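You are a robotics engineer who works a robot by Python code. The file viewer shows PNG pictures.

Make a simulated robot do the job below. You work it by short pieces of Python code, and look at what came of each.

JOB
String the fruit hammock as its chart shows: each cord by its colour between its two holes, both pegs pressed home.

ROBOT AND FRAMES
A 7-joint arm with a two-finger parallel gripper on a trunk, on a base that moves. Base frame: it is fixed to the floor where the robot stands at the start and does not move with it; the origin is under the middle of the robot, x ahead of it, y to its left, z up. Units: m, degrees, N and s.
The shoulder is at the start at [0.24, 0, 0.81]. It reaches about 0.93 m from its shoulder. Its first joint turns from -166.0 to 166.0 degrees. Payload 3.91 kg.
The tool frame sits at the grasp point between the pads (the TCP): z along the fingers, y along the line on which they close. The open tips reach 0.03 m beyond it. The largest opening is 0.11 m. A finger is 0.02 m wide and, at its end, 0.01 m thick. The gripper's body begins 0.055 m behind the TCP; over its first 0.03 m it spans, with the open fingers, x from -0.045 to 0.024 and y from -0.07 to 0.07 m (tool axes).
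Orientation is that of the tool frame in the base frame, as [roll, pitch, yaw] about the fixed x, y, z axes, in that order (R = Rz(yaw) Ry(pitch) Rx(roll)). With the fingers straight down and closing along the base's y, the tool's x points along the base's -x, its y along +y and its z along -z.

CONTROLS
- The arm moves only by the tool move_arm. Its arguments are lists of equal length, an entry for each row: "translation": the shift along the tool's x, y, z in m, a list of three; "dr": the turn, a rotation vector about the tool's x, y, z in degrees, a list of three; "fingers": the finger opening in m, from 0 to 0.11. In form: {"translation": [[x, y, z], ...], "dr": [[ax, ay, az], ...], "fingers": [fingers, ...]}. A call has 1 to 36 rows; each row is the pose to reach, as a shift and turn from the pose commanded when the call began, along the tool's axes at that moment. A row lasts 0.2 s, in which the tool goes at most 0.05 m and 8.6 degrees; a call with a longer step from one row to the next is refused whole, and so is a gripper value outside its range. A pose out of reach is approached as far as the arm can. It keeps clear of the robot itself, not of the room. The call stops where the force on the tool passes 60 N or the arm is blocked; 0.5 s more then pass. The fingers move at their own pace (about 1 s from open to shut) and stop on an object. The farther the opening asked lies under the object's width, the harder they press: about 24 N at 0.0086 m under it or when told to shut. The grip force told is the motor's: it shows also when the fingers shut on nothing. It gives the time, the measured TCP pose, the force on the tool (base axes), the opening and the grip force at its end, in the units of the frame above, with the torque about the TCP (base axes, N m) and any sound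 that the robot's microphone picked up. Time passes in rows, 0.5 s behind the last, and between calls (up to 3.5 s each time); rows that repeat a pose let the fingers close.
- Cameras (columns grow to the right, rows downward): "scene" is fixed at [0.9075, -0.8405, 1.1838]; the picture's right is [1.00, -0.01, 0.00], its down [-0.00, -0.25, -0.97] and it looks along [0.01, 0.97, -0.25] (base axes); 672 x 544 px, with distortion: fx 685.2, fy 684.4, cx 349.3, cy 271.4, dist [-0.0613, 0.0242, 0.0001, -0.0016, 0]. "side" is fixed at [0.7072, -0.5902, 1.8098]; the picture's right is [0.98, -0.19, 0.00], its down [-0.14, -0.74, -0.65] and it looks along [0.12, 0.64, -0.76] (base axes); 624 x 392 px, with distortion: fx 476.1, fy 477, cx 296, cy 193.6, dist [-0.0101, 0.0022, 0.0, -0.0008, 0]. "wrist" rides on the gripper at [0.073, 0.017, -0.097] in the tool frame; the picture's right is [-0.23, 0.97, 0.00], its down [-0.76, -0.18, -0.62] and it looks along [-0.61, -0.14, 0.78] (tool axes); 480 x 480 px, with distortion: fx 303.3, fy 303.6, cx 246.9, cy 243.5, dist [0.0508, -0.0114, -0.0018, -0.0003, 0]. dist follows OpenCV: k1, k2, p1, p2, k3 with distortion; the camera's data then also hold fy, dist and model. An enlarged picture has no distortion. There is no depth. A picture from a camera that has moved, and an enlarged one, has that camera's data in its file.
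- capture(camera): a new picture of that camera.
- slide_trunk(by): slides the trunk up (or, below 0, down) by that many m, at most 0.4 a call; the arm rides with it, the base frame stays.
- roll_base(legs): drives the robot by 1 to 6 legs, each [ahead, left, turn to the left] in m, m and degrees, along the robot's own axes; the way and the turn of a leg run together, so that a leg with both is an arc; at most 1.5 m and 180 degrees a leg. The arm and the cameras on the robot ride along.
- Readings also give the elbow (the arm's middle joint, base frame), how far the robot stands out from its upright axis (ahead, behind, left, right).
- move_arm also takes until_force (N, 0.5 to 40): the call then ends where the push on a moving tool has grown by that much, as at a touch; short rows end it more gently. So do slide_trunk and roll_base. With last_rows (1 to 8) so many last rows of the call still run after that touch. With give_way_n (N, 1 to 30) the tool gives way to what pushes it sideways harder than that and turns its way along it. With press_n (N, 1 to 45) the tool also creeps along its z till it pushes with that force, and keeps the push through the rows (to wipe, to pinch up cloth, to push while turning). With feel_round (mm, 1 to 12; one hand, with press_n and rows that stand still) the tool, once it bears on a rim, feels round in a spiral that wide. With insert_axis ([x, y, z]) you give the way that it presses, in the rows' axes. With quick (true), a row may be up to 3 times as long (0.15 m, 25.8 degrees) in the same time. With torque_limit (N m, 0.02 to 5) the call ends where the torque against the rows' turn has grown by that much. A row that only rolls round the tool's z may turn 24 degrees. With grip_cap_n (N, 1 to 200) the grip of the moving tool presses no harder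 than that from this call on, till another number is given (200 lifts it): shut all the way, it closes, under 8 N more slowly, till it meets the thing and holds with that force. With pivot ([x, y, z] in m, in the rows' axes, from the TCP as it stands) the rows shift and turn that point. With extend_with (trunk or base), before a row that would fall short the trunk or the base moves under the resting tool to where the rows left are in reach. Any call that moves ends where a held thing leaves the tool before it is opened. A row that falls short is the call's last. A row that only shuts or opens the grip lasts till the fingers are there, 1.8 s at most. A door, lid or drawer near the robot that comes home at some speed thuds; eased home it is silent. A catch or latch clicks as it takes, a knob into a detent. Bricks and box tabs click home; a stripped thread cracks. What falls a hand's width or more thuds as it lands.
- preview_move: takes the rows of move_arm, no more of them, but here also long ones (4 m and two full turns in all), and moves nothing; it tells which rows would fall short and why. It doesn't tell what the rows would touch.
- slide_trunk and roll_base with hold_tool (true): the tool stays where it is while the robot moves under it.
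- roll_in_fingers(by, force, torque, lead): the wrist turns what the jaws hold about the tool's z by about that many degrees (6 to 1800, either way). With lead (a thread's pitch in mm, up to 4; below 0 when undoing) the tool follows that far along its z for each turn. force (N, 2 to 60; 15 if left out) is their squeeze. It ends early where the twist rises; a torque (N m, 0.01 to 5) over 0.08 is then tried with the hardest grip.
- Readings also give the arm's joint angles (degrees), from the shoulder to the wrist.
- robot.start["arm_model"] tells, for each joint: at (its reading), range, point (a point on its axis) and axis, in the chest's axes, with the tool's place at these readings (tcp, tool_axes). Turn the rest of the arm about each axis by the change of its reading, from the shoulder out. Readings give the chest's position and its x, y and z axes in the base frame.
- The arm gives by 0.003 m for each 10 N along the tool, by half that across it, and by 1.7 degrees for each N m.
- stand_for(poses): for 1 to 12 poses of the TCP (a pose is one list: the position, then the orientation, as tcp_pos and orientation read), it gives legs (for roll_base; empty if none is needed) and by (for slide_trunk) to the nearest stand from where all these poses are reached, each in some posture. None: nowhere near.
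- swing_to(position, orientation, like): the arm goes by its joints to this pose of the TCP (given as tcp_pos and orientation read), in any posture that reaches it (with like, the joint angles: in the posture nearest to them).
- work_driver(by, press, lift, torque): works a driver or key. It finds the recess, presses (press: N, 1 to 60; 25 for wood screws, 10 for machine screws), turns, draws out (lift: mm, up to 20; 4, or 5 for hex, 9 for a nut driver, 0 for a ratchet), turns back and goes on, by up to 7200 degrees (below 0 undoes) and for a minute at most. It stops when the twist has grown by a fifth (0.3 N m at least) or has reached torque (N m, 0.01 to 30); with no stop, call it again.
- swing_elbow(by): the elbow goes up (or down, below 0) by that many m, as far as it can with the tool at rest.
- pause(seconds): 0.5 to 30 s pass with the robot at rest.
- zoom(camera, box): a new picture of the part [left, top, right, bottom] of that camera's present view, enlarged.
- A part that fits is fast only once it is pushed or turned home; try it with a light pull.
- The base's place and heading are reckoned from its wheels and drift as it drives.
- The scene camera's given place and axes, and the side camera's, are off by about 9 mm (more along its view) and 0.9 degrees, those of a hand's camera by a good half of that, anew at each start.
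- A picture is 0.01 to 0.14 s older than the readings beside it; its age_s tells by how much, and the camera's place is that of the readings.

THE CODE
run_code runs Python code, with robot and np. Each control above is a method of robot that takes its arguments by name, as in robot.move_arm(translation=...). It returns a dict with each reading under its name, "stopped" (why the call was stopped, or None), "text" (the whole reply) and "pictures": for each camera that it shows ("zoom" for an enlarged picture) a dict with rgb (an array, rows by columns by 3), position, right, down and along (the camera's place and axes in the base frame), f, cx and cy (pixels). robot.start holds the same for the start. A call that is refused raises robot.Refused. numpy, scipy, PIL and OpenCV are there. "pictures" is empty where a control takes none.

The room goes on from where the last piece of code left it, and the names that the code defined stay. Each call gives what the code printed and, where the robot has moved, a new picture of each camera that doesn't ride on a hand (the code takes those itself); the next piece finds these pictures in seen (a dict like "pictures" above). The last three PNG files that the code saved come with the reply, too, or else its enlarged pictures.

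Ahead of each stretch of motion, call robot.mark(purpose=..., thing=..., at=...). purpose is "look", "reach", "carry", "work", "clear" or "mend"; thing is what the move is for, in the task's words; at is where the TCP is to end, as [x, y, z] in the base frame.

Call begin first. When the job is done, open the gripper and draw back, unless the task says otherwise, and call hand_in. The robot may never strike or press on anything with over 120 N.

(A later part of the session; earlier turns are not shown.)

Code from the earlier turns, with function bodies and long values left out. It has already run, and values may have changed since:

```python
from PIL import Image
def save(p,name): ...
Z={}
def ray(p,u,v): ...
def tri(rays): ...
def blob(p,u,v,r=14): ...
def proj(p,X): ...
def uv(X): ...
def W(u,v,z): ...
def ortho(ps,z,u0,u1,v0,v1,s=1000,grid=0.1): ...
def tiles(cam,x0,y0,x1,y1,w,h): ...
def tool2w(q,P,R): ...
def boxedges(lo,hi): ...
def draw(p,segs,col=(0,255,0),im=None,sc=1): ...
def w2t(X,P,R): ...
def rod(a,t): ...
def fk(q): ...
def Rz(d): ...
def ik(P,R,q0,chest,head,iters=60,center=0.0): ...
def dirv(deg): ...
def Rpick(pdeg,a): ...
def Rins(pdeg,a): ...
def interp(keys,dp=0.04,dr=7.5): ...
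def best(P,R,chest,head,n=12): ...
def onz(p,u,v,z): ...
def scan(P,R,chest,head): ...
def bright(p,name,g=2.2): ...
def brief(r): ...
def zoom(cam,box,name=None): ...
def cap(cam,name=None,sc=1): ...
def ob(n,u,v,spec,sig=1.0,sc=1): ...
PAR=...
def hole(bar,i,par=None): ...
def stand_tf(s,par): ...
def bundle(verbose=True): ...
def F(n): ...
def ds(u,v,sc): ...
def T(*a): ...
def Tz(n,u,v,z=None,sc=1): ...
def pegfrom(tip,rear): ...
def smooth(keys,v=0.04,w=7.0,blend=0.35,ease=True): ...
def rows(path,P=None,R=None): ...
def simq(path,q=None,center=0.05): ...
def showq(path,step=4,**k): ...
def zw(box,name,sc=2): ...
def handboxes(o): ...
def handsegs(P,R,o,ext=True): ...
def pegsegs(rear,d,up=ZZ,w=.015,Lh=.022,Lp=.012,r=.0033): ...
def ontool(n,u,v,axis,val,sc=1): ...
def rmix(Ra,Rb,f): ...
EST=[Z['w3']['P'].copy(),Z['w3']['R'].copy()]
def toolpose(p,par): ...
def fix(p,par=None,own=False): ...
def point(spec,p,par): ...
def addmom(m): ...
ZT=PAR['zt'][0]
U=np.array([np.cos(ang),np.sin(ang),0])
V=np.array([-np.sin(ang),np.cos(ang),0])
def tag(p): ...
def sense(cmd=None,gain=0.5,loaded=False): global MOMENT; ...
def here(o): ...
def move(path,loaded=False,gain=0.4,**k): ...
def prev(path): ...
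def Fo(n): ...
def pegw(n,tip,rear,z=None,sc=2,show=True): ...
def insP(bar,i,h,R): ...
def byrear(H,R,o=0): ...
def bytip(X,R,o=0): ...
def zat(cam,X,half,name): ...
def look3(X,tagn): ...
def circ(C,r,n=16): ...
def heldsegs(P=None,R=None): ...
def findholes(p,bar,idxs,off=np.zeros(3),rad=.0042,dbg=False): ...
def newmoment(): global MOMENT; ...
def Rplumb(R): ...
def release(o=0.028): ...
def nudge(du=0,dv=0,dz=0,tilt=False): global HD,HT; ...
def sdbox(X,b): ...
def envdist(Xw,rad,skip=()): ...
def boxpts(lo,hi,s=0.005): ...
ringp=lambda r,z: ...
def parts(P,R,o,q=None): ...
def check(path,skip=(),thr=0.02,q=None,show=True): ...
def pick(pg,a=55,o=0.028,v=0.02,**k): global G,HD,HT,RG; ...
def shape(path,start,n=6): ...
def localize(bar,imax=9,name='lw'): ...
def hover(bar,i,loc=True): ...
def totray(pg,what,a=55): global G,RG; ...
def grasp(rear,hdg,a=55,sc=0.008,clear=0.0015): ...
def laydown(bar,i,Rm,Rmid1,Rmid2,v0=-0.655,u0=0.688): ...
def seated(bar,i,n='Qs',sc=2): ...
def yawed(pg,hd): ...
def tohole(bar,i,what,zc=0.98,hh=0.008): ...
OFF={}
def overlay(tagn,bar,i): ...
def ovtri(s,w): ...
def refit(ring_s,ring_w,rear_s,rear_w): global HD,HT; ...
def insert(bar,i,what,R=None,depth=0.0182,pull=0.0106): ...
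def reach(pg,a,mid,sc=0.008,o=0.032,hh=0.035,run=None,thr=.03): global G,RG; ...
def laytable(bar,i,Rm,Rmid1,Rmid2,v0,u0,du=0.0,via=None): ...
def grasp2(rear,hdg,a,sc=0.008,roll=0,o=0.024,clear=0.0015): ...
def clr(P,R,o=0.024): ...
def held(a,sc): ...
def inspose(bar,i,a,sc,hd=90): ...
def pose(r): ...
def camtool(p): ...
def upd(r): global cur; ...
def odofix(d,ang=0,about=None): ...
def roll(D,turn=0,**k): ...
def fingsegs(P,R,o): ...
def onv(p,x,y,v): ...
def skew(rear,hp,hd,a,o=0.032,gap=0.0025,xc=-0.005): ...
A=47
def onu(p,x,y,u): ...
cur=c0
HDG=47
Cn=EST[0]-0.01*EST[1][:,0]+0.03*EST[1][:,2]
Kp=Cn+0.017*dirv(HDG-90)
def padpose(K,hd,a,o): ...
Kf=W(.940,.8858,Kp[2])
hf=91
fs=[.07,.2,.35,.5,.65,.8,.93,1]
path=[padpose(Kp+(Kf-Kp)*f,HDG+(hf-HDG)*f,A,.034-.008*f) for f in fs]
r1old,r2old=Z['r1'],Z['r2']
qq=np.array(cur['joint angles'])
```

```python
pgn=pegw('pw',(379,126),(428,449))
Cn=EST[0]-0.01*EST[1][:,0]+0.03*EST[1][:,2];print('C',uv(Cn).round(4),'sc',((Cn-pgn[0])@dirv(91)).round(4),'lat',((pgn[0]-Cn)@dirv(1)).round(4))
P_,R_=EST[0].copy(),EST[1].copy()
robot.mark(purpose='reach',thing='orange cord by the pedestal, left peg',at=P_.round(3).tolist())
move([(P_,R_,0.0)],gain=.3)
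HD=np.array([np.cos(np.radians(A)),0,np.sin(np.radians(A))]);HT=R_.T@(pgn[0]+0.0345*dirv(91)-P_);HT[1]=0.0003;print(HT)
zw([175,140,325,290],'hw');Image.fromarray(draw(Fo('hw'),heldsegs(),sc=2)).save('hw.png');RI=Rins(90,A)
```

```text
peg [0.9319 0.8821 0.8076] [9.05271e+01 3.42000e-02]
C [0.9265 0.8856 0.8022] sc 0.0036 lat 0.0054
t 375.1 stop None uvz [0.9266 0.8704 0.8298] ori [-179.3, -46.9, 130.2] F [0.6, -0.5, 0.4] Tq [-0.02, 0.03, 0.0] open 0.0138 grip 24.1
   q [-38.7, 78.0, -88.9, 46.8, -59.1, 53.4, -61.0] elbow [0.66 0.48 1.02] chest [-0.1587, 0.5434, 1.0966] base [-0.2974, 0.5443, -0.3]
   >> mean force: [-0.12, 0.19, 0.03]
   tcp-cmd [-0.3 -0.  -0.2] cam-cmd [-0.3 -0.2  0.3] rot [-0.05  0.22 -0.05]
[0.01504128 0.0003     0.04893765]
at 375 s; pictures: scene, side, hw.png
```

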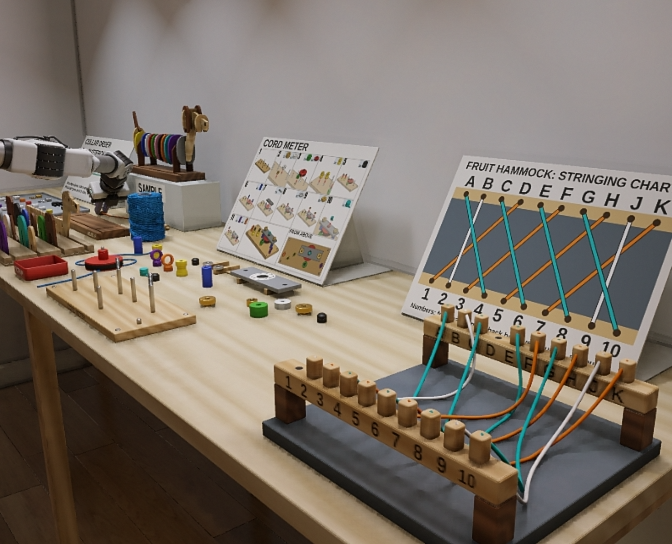

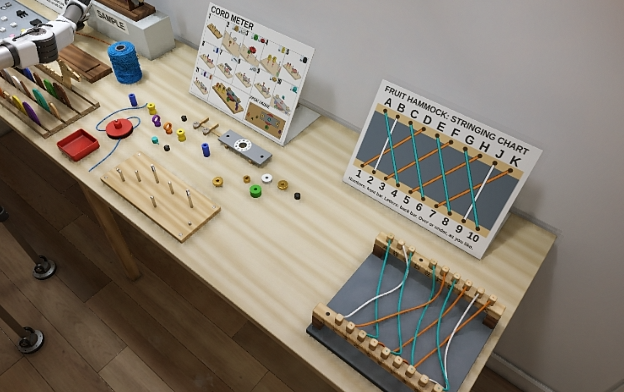

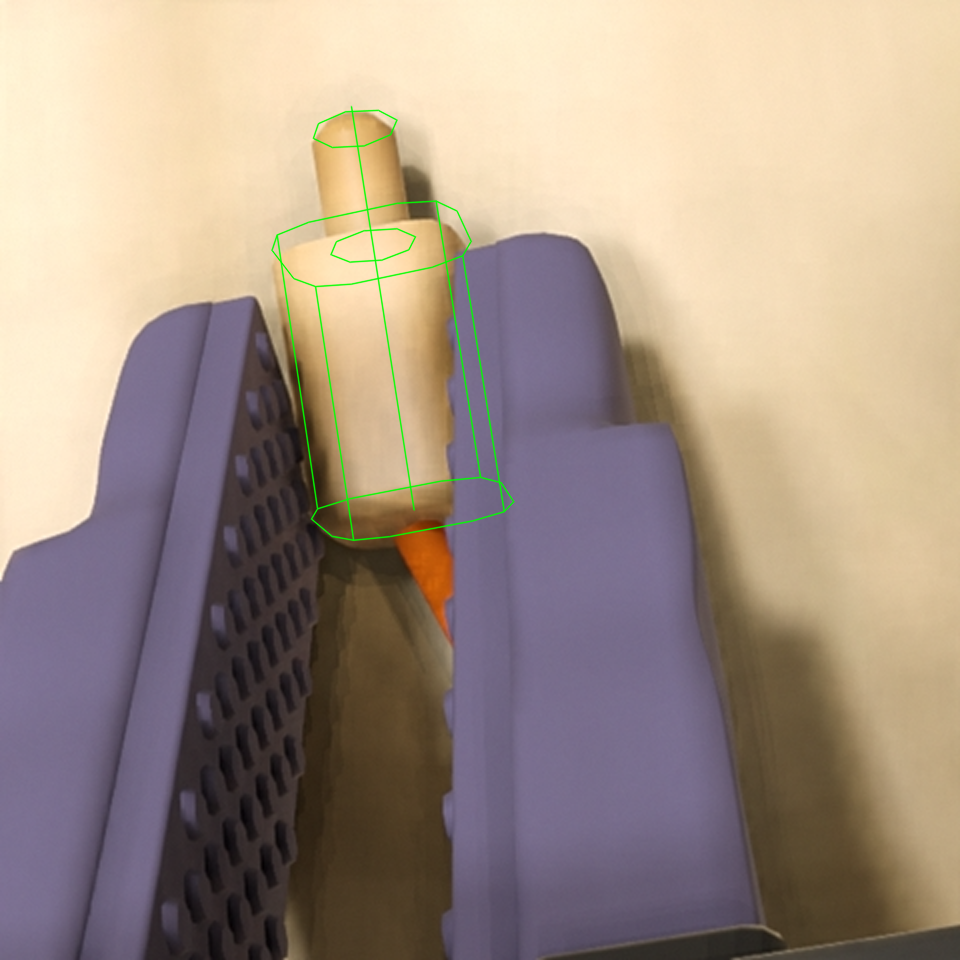

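```python
HT=HT-0.0013*HD
r0=EST[0]+EST[1]@(HT-0.034*HD);print(uv(r0))
Rc_=Rpick(28,58)
k=[here(0),byrear(r0+[0,0,.06]-.004*V,Rpick(86,46)),byrear(W(.925,.84,.955),Rpick(70,45)),byrear(W(.93,.76,1.055),Rpick(52,46)),byrear(W(.94,.65,1.125),Rpick(38,48)),byrear(W(.953,.56,1.17),Rpick(30,50)),byrear(W(.955,.55,1.325),Rpick(28,56)),byrear(W(.84,.42,1.34),Rc_),byrear(W(.71,.29,1.33),Rc_)]
pl=shape(smooth(k,v=0.038,w=7,ease=False),here(0));ql=check(pl,thr=.06);prev(pl)
s=simq(pl);print([uv(x[2]).round(2).tolist() for x in s[::2]])
print([uv(P+R@(HT-.034*HD)).round(3).tolist() for P,R,_ in pl[12:]])
zoom('side',[60,0,160,70],'o4')
```

```text
[0.92678749 0.88116679 0.80763508]
rows 32 close: finger-table 8mm@0, body-ped 16mm@0, elbow-spinehead 17mm@0, fore-spinehead 18mm@0, wrist-ped 21mm@0, wrist-dog 26mm@0, finger-wood 32mm@0, body-wood 32mm@0, body-dog 32mm@0, upper-spinehead 37mm@0, finger-dog 39mm@15, elbow-dograck 40mm@0, finger-mat 41mm@0, cam-dog 42mm@0, cam-ped 43mm@0, body-table 48mm@0, finger-ped 49mm@0, fore-dograck 51mm@0
  q end [ 45.  96. -33. 102. -68.  85.   4.] min margins [119.  18.  57.  45.  69.  30. 112.] max err 0.0 max step 11.0 elbow end [0.35 0.11 1.16]
32 every row is in reach
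[[0.66, 0.49, 1.02], [0.66, 0.46, 1.04], [0.66, 0.43, 1.07], [0.66, 0.39, 1.12], [0.64, 0.35, 1.16], [0.62, 0.31, 1.17], [0.6, 0.28, 1.18], [0.59, 0.26, 1.18], [0.58, 0.25, 1.19], [0.57, 0.25, 1.21], [0.56, 0.24, 1.21], [0.53, 0.2, 1.21], [0.49, 0.17, 1.19], [0.44, 0.14, 1.18], [0.39, 0.12, 1.16], [0.36, 0.11, 1.16]]
[[0.94, 0.66, 1.116], [0.944, 0.63, 1.137], [0.947, 0.605, 1.16], [0.95, 0.584, 1.187], [0.951, 0.568, 1.215], [0.95, 0.555, 1.245], [0.945, 0.543, 1.272], [0.935, 0.53, 1.296], [0.921, 0.513, 1.314], [0.902, 0.491, 1.326], [0.88, 0.466, 1.333], [0.855, 0.439, 1.335], [0.829, 0.412, 1.336], [0.803, 0.384, 1.336], [0.777, 0.357, 1.335], [0.755, 0.335, 1.333], [0.737, 0.317, 1.332], [0.723, 0.303, 1.331], [0.714, 0.294, 1.33], [0.71, 0.29, 1.33]]
at 375 s; pictures: scene, side, o4.png
```

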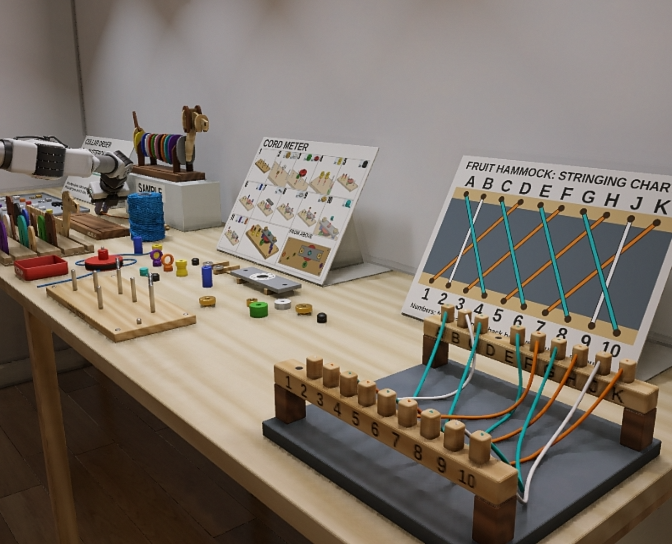

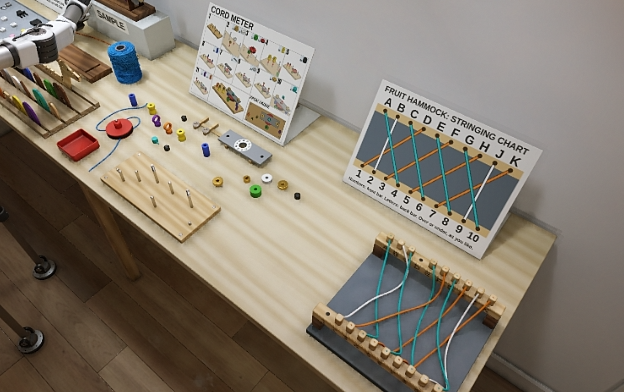

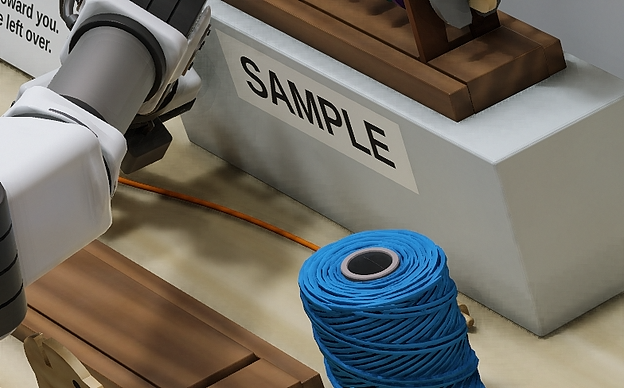

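```python
robot.mark(purpose='carry',thing='orange cord 1-D, peg to hole 1',at=bytip(hole(0,0)-[0,0,.012],RI)[0].round(3).tolist())
move(pl);zoom('side',[60,0,160,70],'o4n');zoom('scene',[0,100,240,300],'g1')
```

```text
t 382.0 stop None uvz [0.6944 0.2827 1.3503] ori [-180.0, -58.0, 67.8] F [0.5, 0.0, 0.5] Tq [-0.04, -0.02, -0.03] open 0.0138 grip 24.4
   q [45.2, 95.7, -32.8, 103.0, -68.0, 84.6, 4.1] elbow [0.35 0.1  1.16] chest [-0.1581, 0.545, 1.0986] base [-0.2974, 0.5443, -0.3]
   tcp-cmd [-2.4 -0.7  0.4] cam-cmd [-2.   1.  -0.6] rot [ 0.04 -0.04  0.05]
at 382 s; pictures: scene, side, o4n.png, g1.png
```

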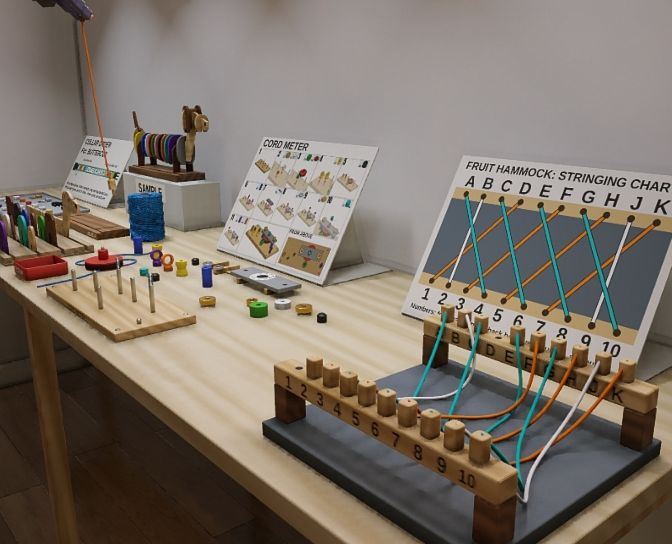

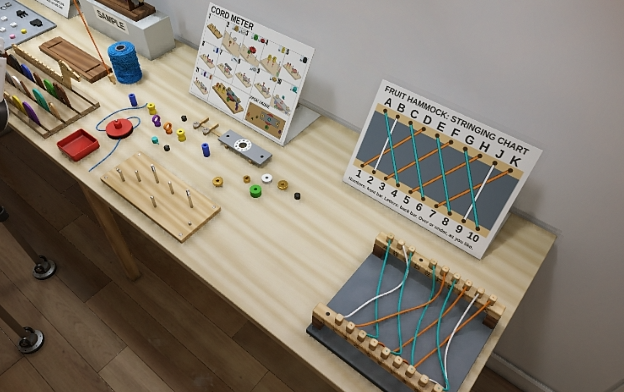

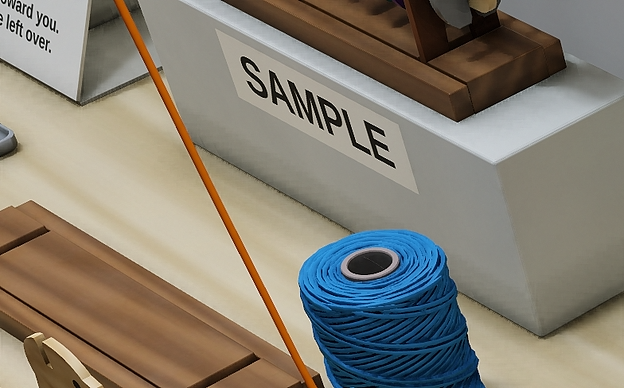

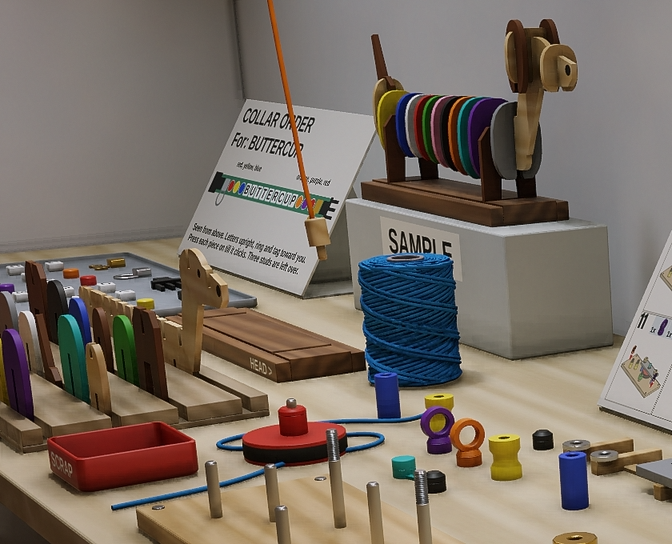

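```python
r=roll(-0.70*V);print([l for l in r['text'].split('\n') if 'bump' in l or 'crawl' in l or 'heard' in l])
zw([0,0,480,480],'w')
```

```text
t 389.9 stop None uvz [ 0.6901 -0.4132  1.3515] ori [-180.0, -58.1, 68.0] F [0.0, -0.9, -0.4] Tq [-0.06, 0.05, -0.01] open 0.0138 grip 23.7
   q [45.1, 95.7, -32.8, 103.0, -68.0, 84.5, 4.2] elbow [ 0.35 -0.59  1.16] chest [0.2844, 0.0047, 1.0976] base [0.1439, 0.0029, -0.3]
[]
at 390 s; pictures: scene, side, w.png
```

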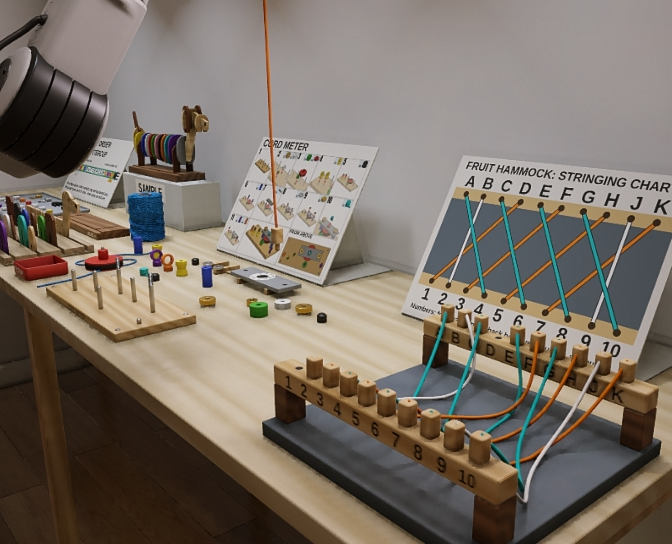

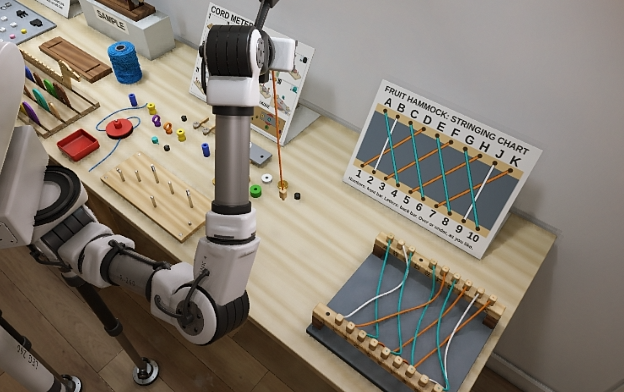

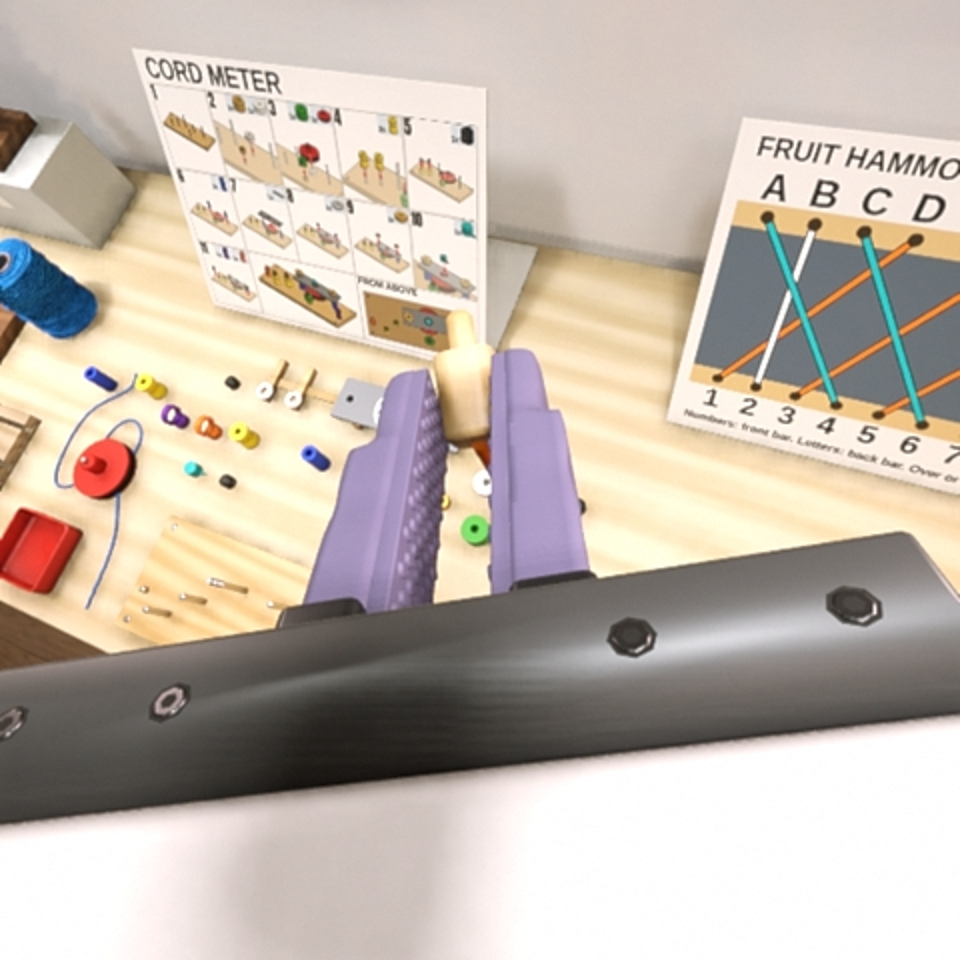

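```python
D=[]
for nm,px in (('Lgreen',(474,529)),('Lblue',(307,452)),('Lwhite',(484,484))):
    X=Tz('w',*px,PAR[nm][2],sc=2);D.append(PAR[nm]-X);print(nm,(uv(D[-1])*1e3).round(1))
Rm=Rpick(32,46)
kk=laytable(0,0,Rm,Rpick(52,26),Rpick(74,-6),-0.405,0.712,du=0.0,via=W(.645,-.65,.99))
kk.insert(1,byrear(W(.712,-.407,1.20),Rpick(30,50)));kk[-1]=bytip(hole(0,0)+[0,0,.012],RI)
pp=smooth(kk,v=0.035,w=7.8);check(pp,thr=.04);prev(pp)
```

```text
Lgreen [-0.7 -6.6  0. ]
Lblue [-1.2 -9.3  0. ]
Lwhite [ 1.5 -8.3  0. ]
rows 22 close: finger-peg0_2 24mm@21, finger-barF 27mm@21
  q end [  68.  105.  -98.  129. -123.   91.  -65.] min margins [96. 14. 49. 18. 41. 12. 97.] max err 0.0 max step 11.0 elbow end [ 0.23 -0.58  1.19]
22 every row is in reach
at 391 s; pictures: scene, side
```

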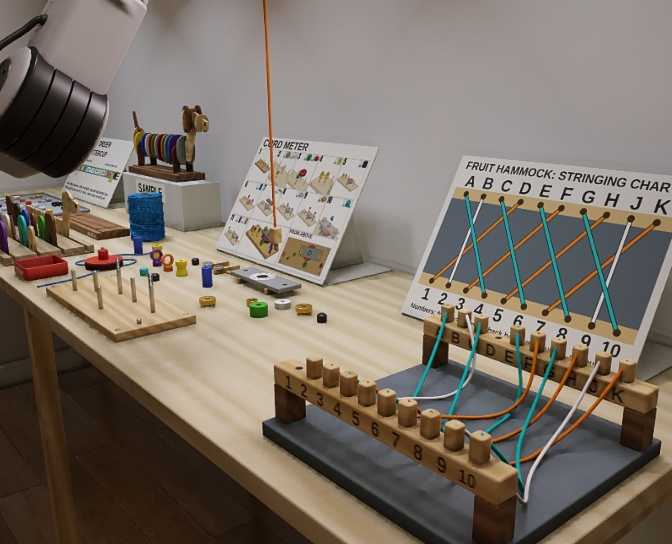

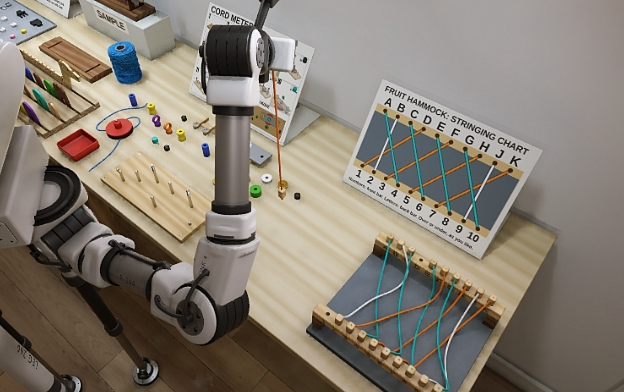

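```python
odofix(-0.007*V)
kk[0]=here(0)
pp=smooth(kk,v=0.035,w=7.8)
robot.mark(purpose='carry',thing='orange cord 1-D, peg to hole 1',at=bytip(hole(0,0)-[0,0,.012],RI)[0].round(3).tolist())
move(pp);hover(0,0,loc=False)
zoom('scene',[245,305,335,380],'s')
```

```text
t 395.9 stop None uvz [ 0.5664 -0.6358  0.9416] ori [-179.7, 43.1, 130.1] F [-0.2, 0.5, 0.1] Tq [0.01, 0.01, -0.01] open 0.0137 grip 23.7
   q [67.1, 107.0, -99.3, 130.0, -122.2, 90.4, -63.3] elbow [ 0.23 -0.58  1.2 ] chest [0.2844, 0.0024, 1.0977] base [0.1438, 0.003, -0.3]
   tcp-cmd [ 0.1  0.4 -0.5] cam-cmd [ 0.5  1.1 -1.3] rot [-0.11  0.24  0.12]
tip-hole mm [ 0.07  0.26 11.64] axis [-0.002 -0.001 -1.   ]
at 396 s; pictures: scene, side, Qd.png, ov.png, s.png
```

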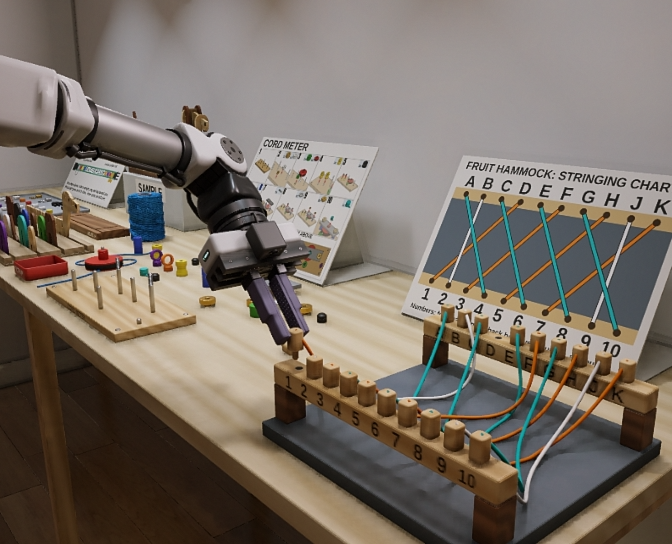

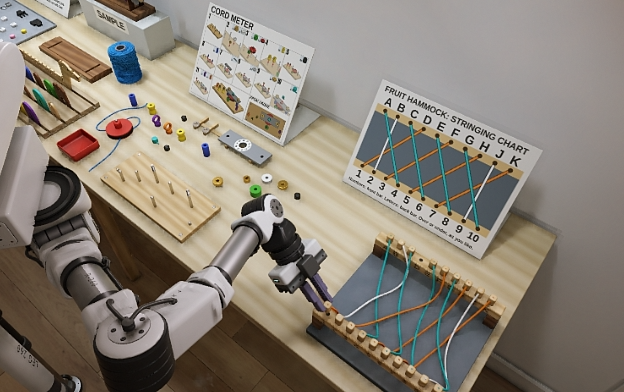

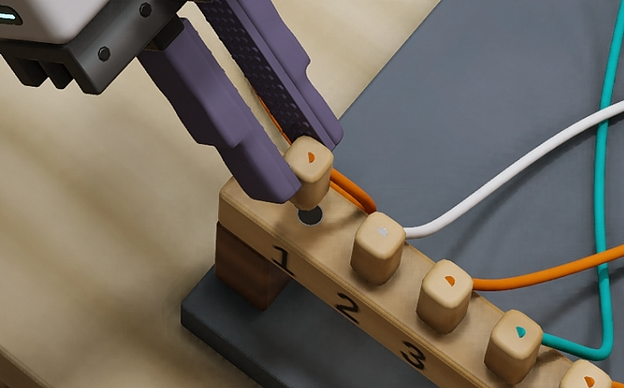

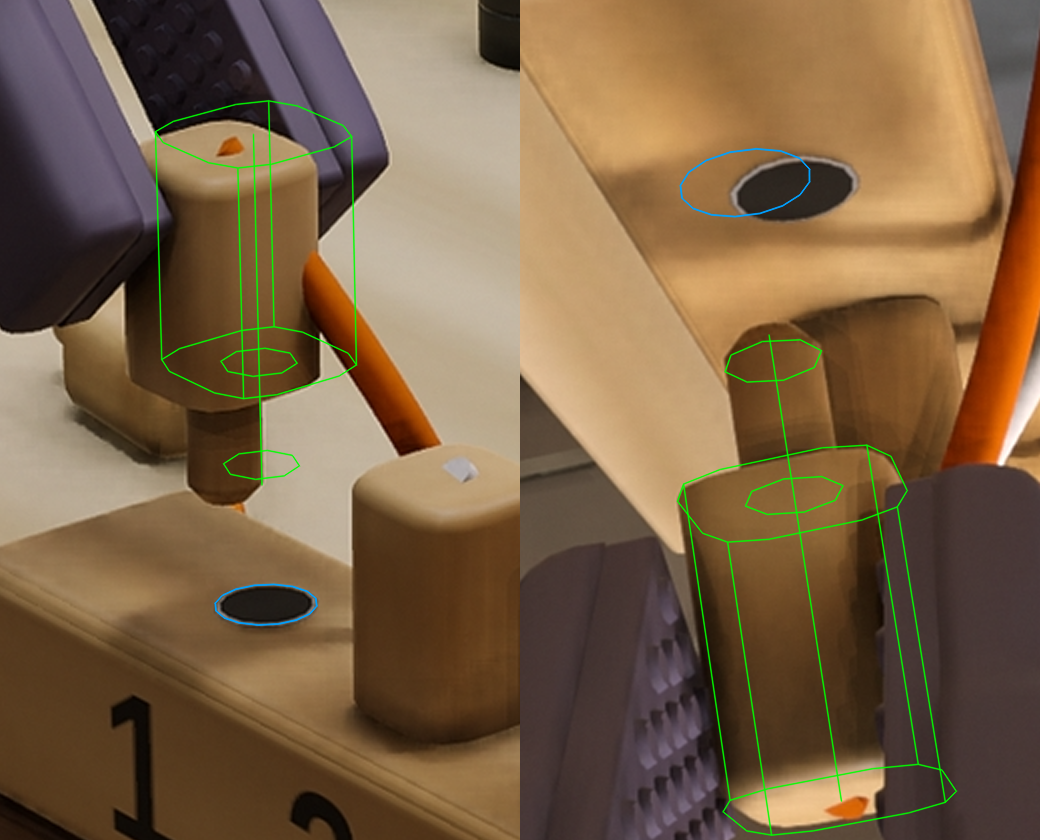

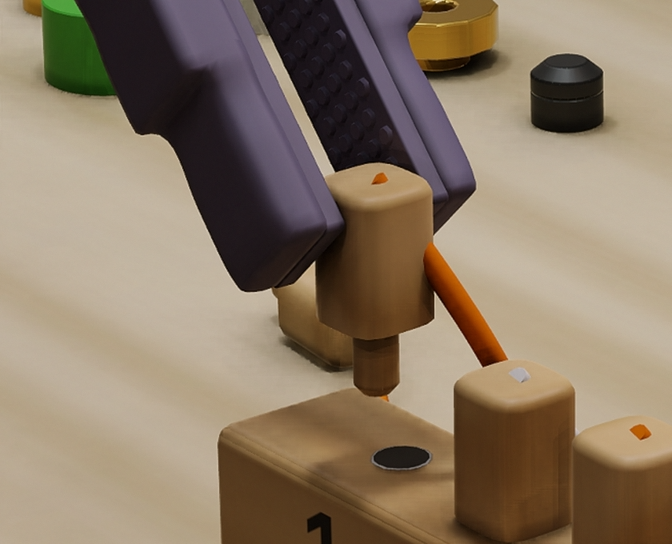

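```python
ox,oy=OFF['Qw'];X=onz(F('Qw'),*ds(794.5+ox,189+oy,2),hole(0,0)[2]);d=hole(0,0)-X;print(uv(d)*1e3)
odofix(d);hover(0,0,loc=False)
```

```text
[-3.14064453  2.39827152  0.        ]
tip-hole mm [-3.07  2.66 11.64] axis [-0.002 -0.001 -1.   ]
at 396 s; pictures: Qd.png, ov.png
```

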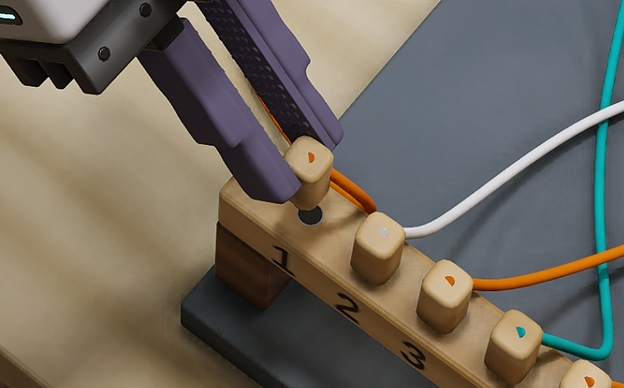

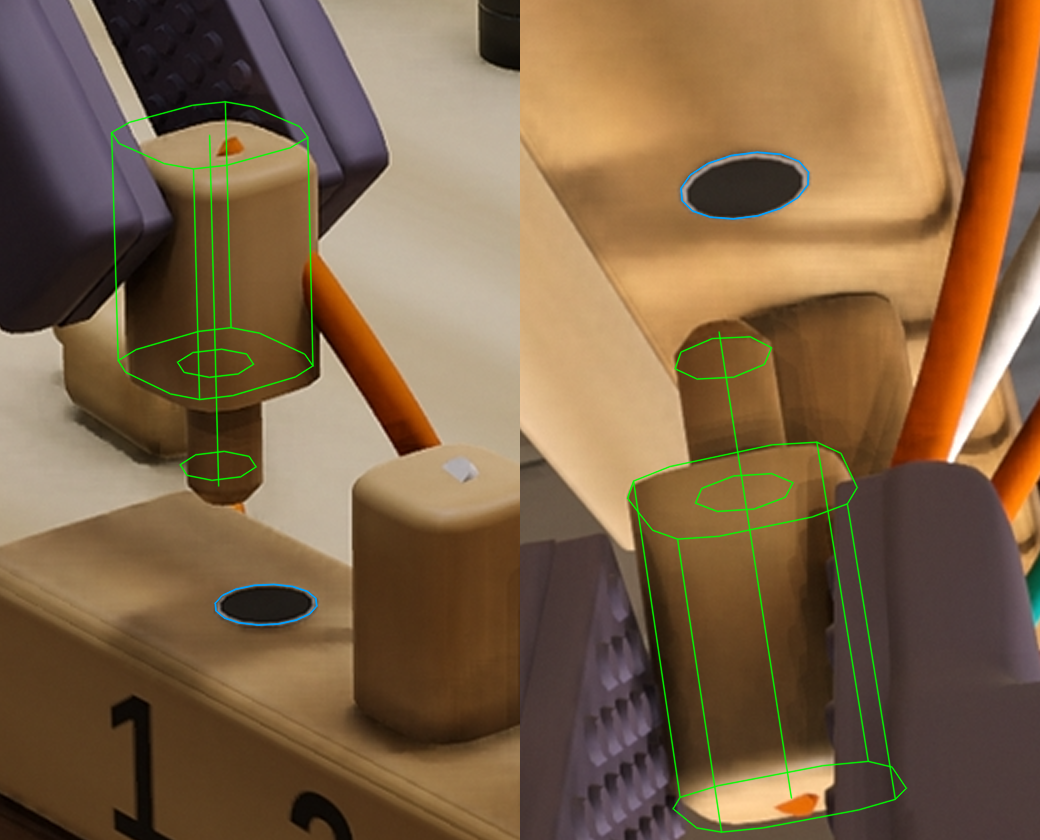

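```python
odofix(-0.0007*V);nudge(0.25,-0.1,-1.1)
r=insert(0,0,'orange cord 1-D, peg into 1')
zoom('scene',[245,305,335,380],'s')
```

```text
rows 1 close: finger-barF 4mm@0, finger-peg0_2 15mm@0, finger-postF 20mm@0
  q end [  65.  105. -102.  129. -125.   90.  -62.] min margins [ 99.  19.  45.  18.  39.  25. 110.] max err 0.0 max step 0 elbow end [ 0.23 -0.59  1.18]
t 398.6 stop None uvz [ 0.5647 -0.6344  0.9191] ori [179.8, 42.4, 129.9] F [-0.6, 1.6, -4.1] Tq [0.16, 0.07, 0.09] open 0.0137 grip 24.3
   q [66.1, 105.3, -102.3, 129.2, -124.6, 89.1, -62.1] elbow [ 0.23 -0.59  1.18] chest [0.2847, 0.0025, 1.0975] base [0.1438, 0.003, -0.3]
    heard snap
   >> mean force: [-0.3, 2.16, -3.95] | heard: snap
   tcp-cmd [-1.3  1.7 -1.5] cam-cmd [ 1.2  1.8 -2.5] rot [ 0.63 -0.1   0.28]
tip-hole mm [  0.13   2.25 -12.88] F [ 1.2  1.9 -4. ]
at 399 s; pictures: scene, side, Qs.png, s.png
```

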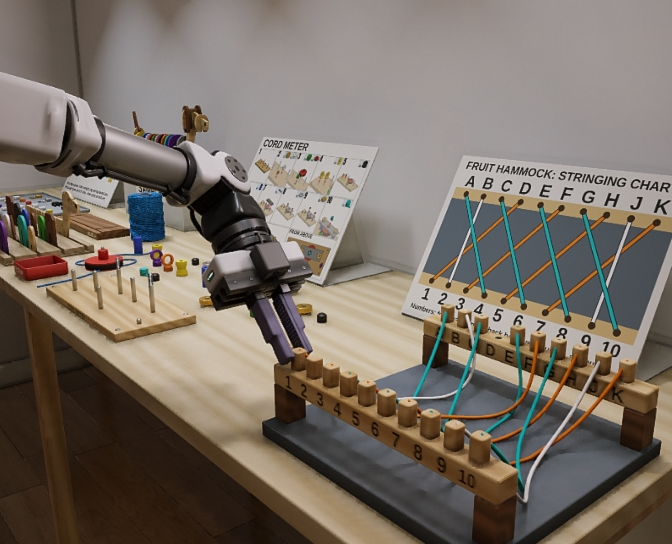

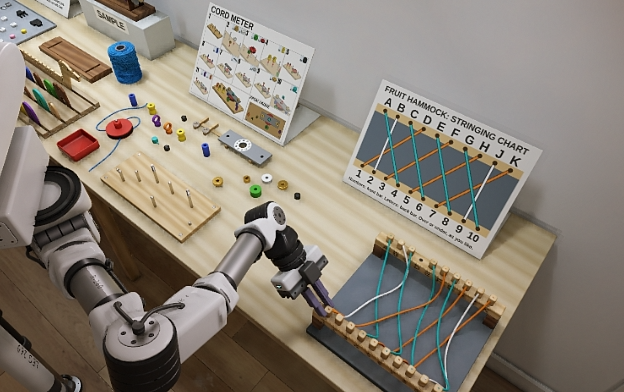

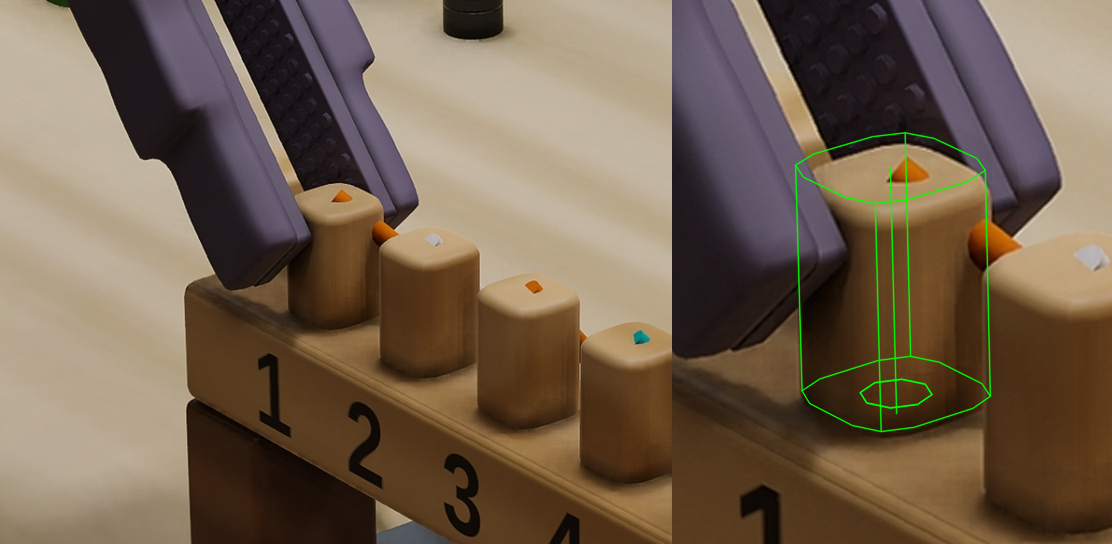

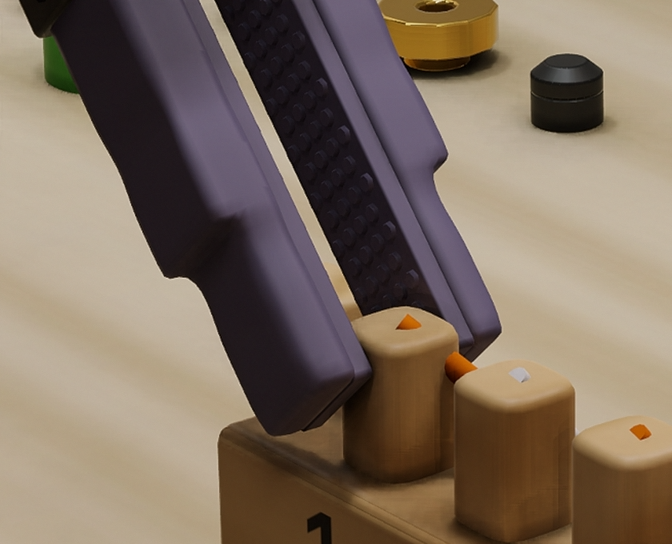

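```python
odofix(-0.0013*V)
c1=Tz('s',282,338,.801);c2=Tz('s',327,368,.801);print(uv(c1),uv(c2))
hd=np.degrees(np.arctan2((c1-c2)@V,(c1-c2)@U));rear=c2+0.0065*dirv(hd-90)-0.001*dirv(hd);rear[2]=ZT;print(uv(rear),hd)
A=53;SC=0.005
pe=(rear,np.clip(hd,68,88))
G,RG=grasp(*pe,a=A,sc=SC);pre,k0=release(.026)
path=smooth([k0,(EST[0]+[0,0,.06]+.01*V,EST[1],.028),(W(.645,-.56,1.02),Rpick(80,5),.032),(G+[0,0,.11],RG,.032),(G+[0,0,.04],RG,.032)],v=0.042,w=7.8)
check(path+smooth([path[-1],(G,RG,.028)]),thr=.04)
```

```text
[ 0.6996277  -0.43143086  0.801     ] [ 0.69720586 -0.45083488  0.801     ]
[ 0.70353197 -0.45263221  0.80758581] 82.88563861051888
rows 20 close: finger-table 2mm@19, finger-peg0_1 8mm@0, finger-peg0_2 26mm@0, finger-barF 26mm@0, body-table 31mm@19, fore-peg0_1 31mm@19, wrist-peg0_1 32mm@19, wrist-barF 39mm@19
  q end [ 51.  73. -94.  89. -54.  83. -90.] min margins [97. 16. 48. 17. 42. 21. 82.] max err 0.0 max step 8.0 elbow end [ 0.32 -0.59  0.99]
at 399 s; pictures: none, as the robot has not moved
```

```python
robot.mark(purpose='reach',thing='orange cord 1-D, free peg',at=G.round(3).tolist())
move(pre+path,gain=0.7);zw([165,130,355,320],'pw')
check(smooth([here(.03),(G,RG,.028)],v=.02),thr=.04)
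```

```text
t 404.0 stop None uvz [ 0.7016 -0.4638  0.8678] ori [-179.8, -53.0, 122.4] F [0.1, 0.3, 0.0] Tq [0.01, 0.01, 0.02] open 0.0314 grip 0.0
   q [51.6, 69.4, -85.2, 91.0, -57.9, 89.0, -83.1] elbow [ 0.33 -0.58  0.97] chest [0.2843, 0.0044, 1.0967] base [0.1438, 0.003, -0.3]
   tcp-cmd [-0.3  1.7  0.2] cam-cmd [ 0.2 -0.2 -1.5] rot [ 0.04  0.1  -0.07]
rows 4 close: finger-table 2mm@3, fore-peg0_1 28mm@3, body-table 31mm@3, wrist-peg0_1 31mm@3, wrist-barF 37mm@3, fore-barF 38mm@3
  q end [ 51.  70. -91.  88. -57.  86. -88.] min margins [113.  54.  56.  57. 106.  27.  84.] max err 0.0 max step 2.0 elbow end [ 0.32 -0.58  0.97]
at 404 s; pictures: scene, side, pw.png
```

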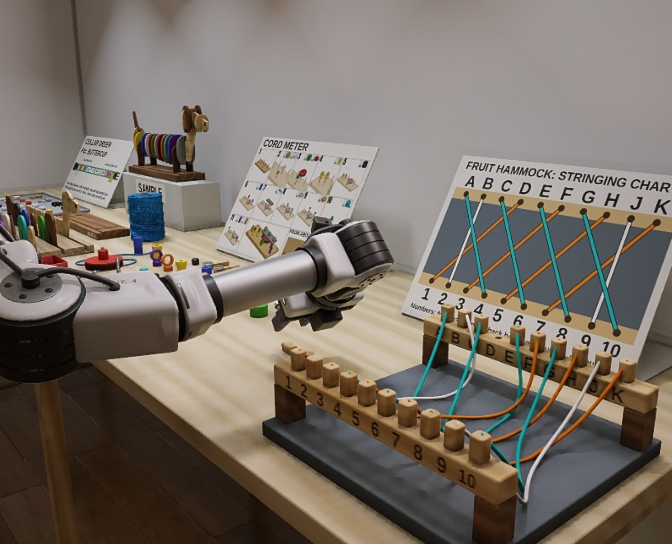

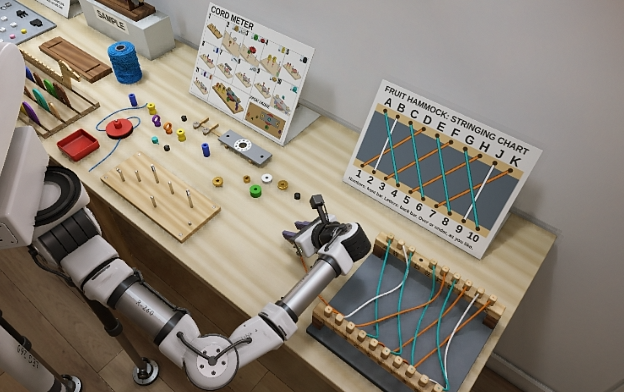

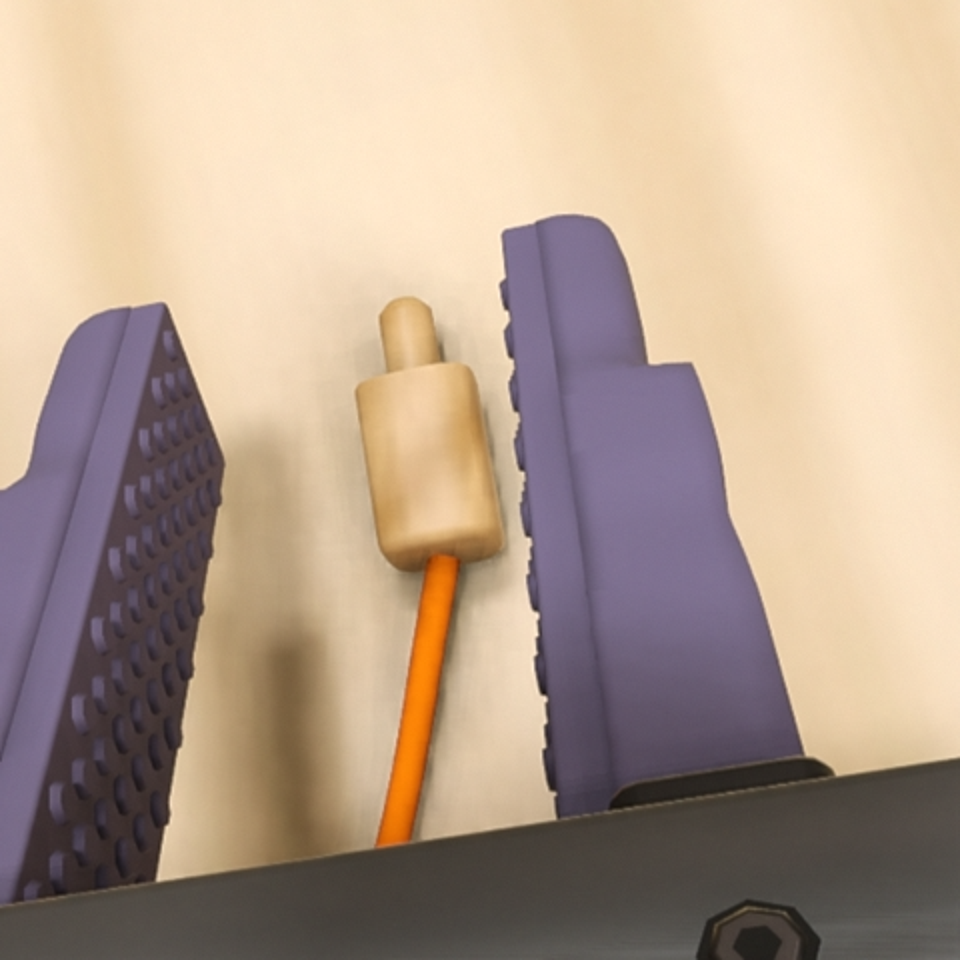

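```python
pgn=pegw('pw',(404,302),(445,557))
pick(pgn,A,sc=SC);RI=Rins(90,A)
H=hole(1,3)
k=[here(0),(EST[0]+[0,0,.075]-0.005*V,rmix(EST[1],RI,.08),0),byrear(W(.71,-.59,.975),rmix(EST[1],RI,.45)),byrear(W(.748,-.725,.985),rmix(EST[1],RI,.82)),bytip(H+[0,0,.05]-.004*U,RI),bytip(H+[0,0,.009],RI)]
pp=smooth(k,v=0.035,w=7.8);check(pp,thr=.035)
print(max(np.linalg.norm(P+R@(HT-.034*HD)-hole(0,0)-[0,0,.022]) for P,R,_ in pp))
```

```text
peg [ 0.7042 -0.4519  0.8076] [8.35782e+01 3.45000e-02]
t 405.8 stop None uvz [ 0.7022 -0.4658  0.8273] ori [-179.7, -53.0, 123.4] F [-0.1, 0.1, 0.0] Tq [0.0, 0.06, 0.01] open 0.0138 grip 24.4
   q [50.9, 66.8, -87.6, 88.1, -60.4, 88.7, -87.1] elbow [ 0.33 -0.58  0.96] chest [0.2844, 0.0044, 1.0967] base [0.1438, 0.003, -0.3]
   >> mean force: [-0.09, -0.37, -0.07]
   tcp-cmd [-0.6 -1.1 -0.3] cam-cmd [ 0.8  0.3 -0.4] rot [0.01 0.16 0.25]
HT [0.0125 0.0003 0.0499]
rows 16 close: finger-peg1_3 11mm@15, finger-table 18mm@0, finger-peg1_5 21mm@15, finger-barB 26mm@15, finger-peg1_2 33mm@15
  q end [  30.  100. -102.   72. -114.   83.  -85.] min margins [113.  19.  45.  54.  50.  23.  80.] max err 0.0 max step 7.0 elbow end [ 0.45 -0.57  1.15]
0.2610759316724834
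at 406 s; pictures: scene, side, hw.png
```

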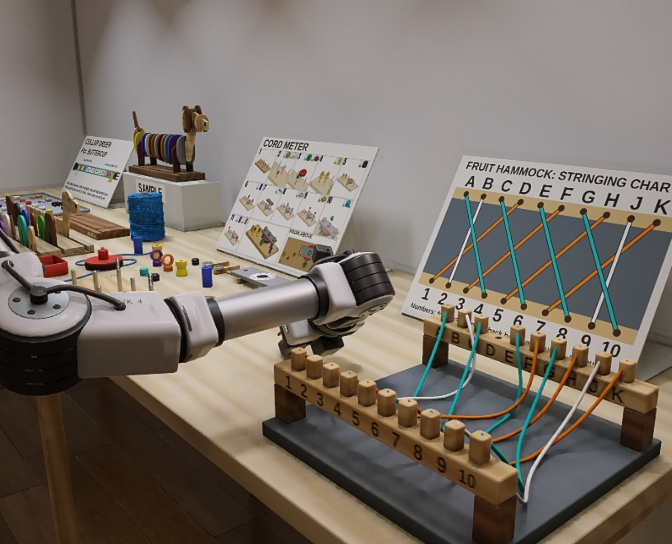

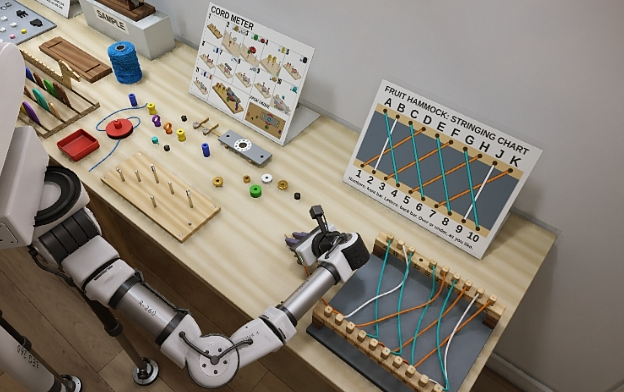

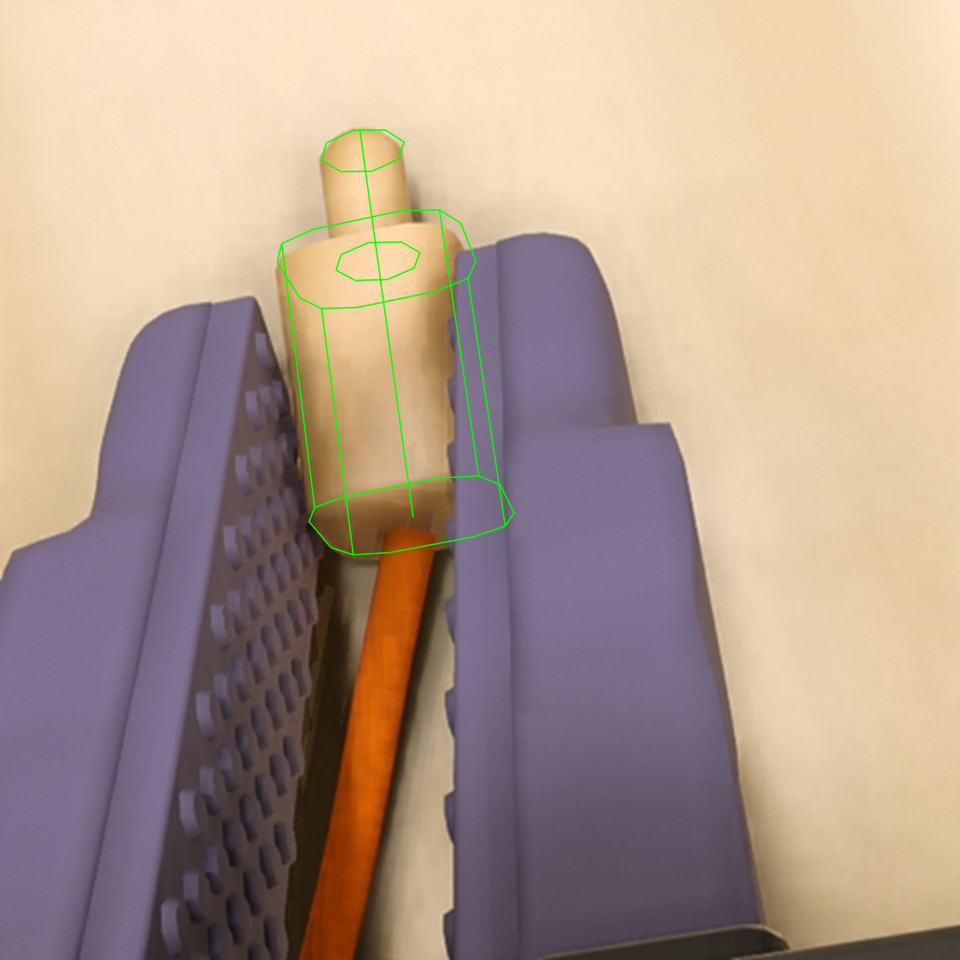

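```python
HT=HT-0.0007*HD
robot.mark(purpose='carry',thing='orange cord 1-D, peg to hole D',at=bytip(H-[0,0,.012],RI)[0].round(3).tolist())
move(pp);hover(1,3,loc=False)
```

```text
t 409.5 stop None uvz [ 0.8044 -0.7234  0.9418] ori [179.8, 36.9, 129.5] F [-0.4, 0.2, -0.9] Tq [0.01, -0.03, -0.04] open 0.0137 grip 24.2
   q [30.6, 100.4, -102.8, 72.6, -113.4, 82.8, -84.5] elbow [ 0.45 -0.56  1.15] chest [0.2844, 0.0044, 1.0967] base [0.1438, 0.003, -0.3]
   tcp-cmd [-1.4 -0.8 -0. ] cam-cmd [-0.5 -0.1  0.8] rot [ 0.1  -0.24 -0.15]
tip-hole mm [-0.32 -0.15  9.84] axis [ 0.002  0.001 -1.   ]
at 409 s; pictures: scene, side, Qd.png, ov.png
```

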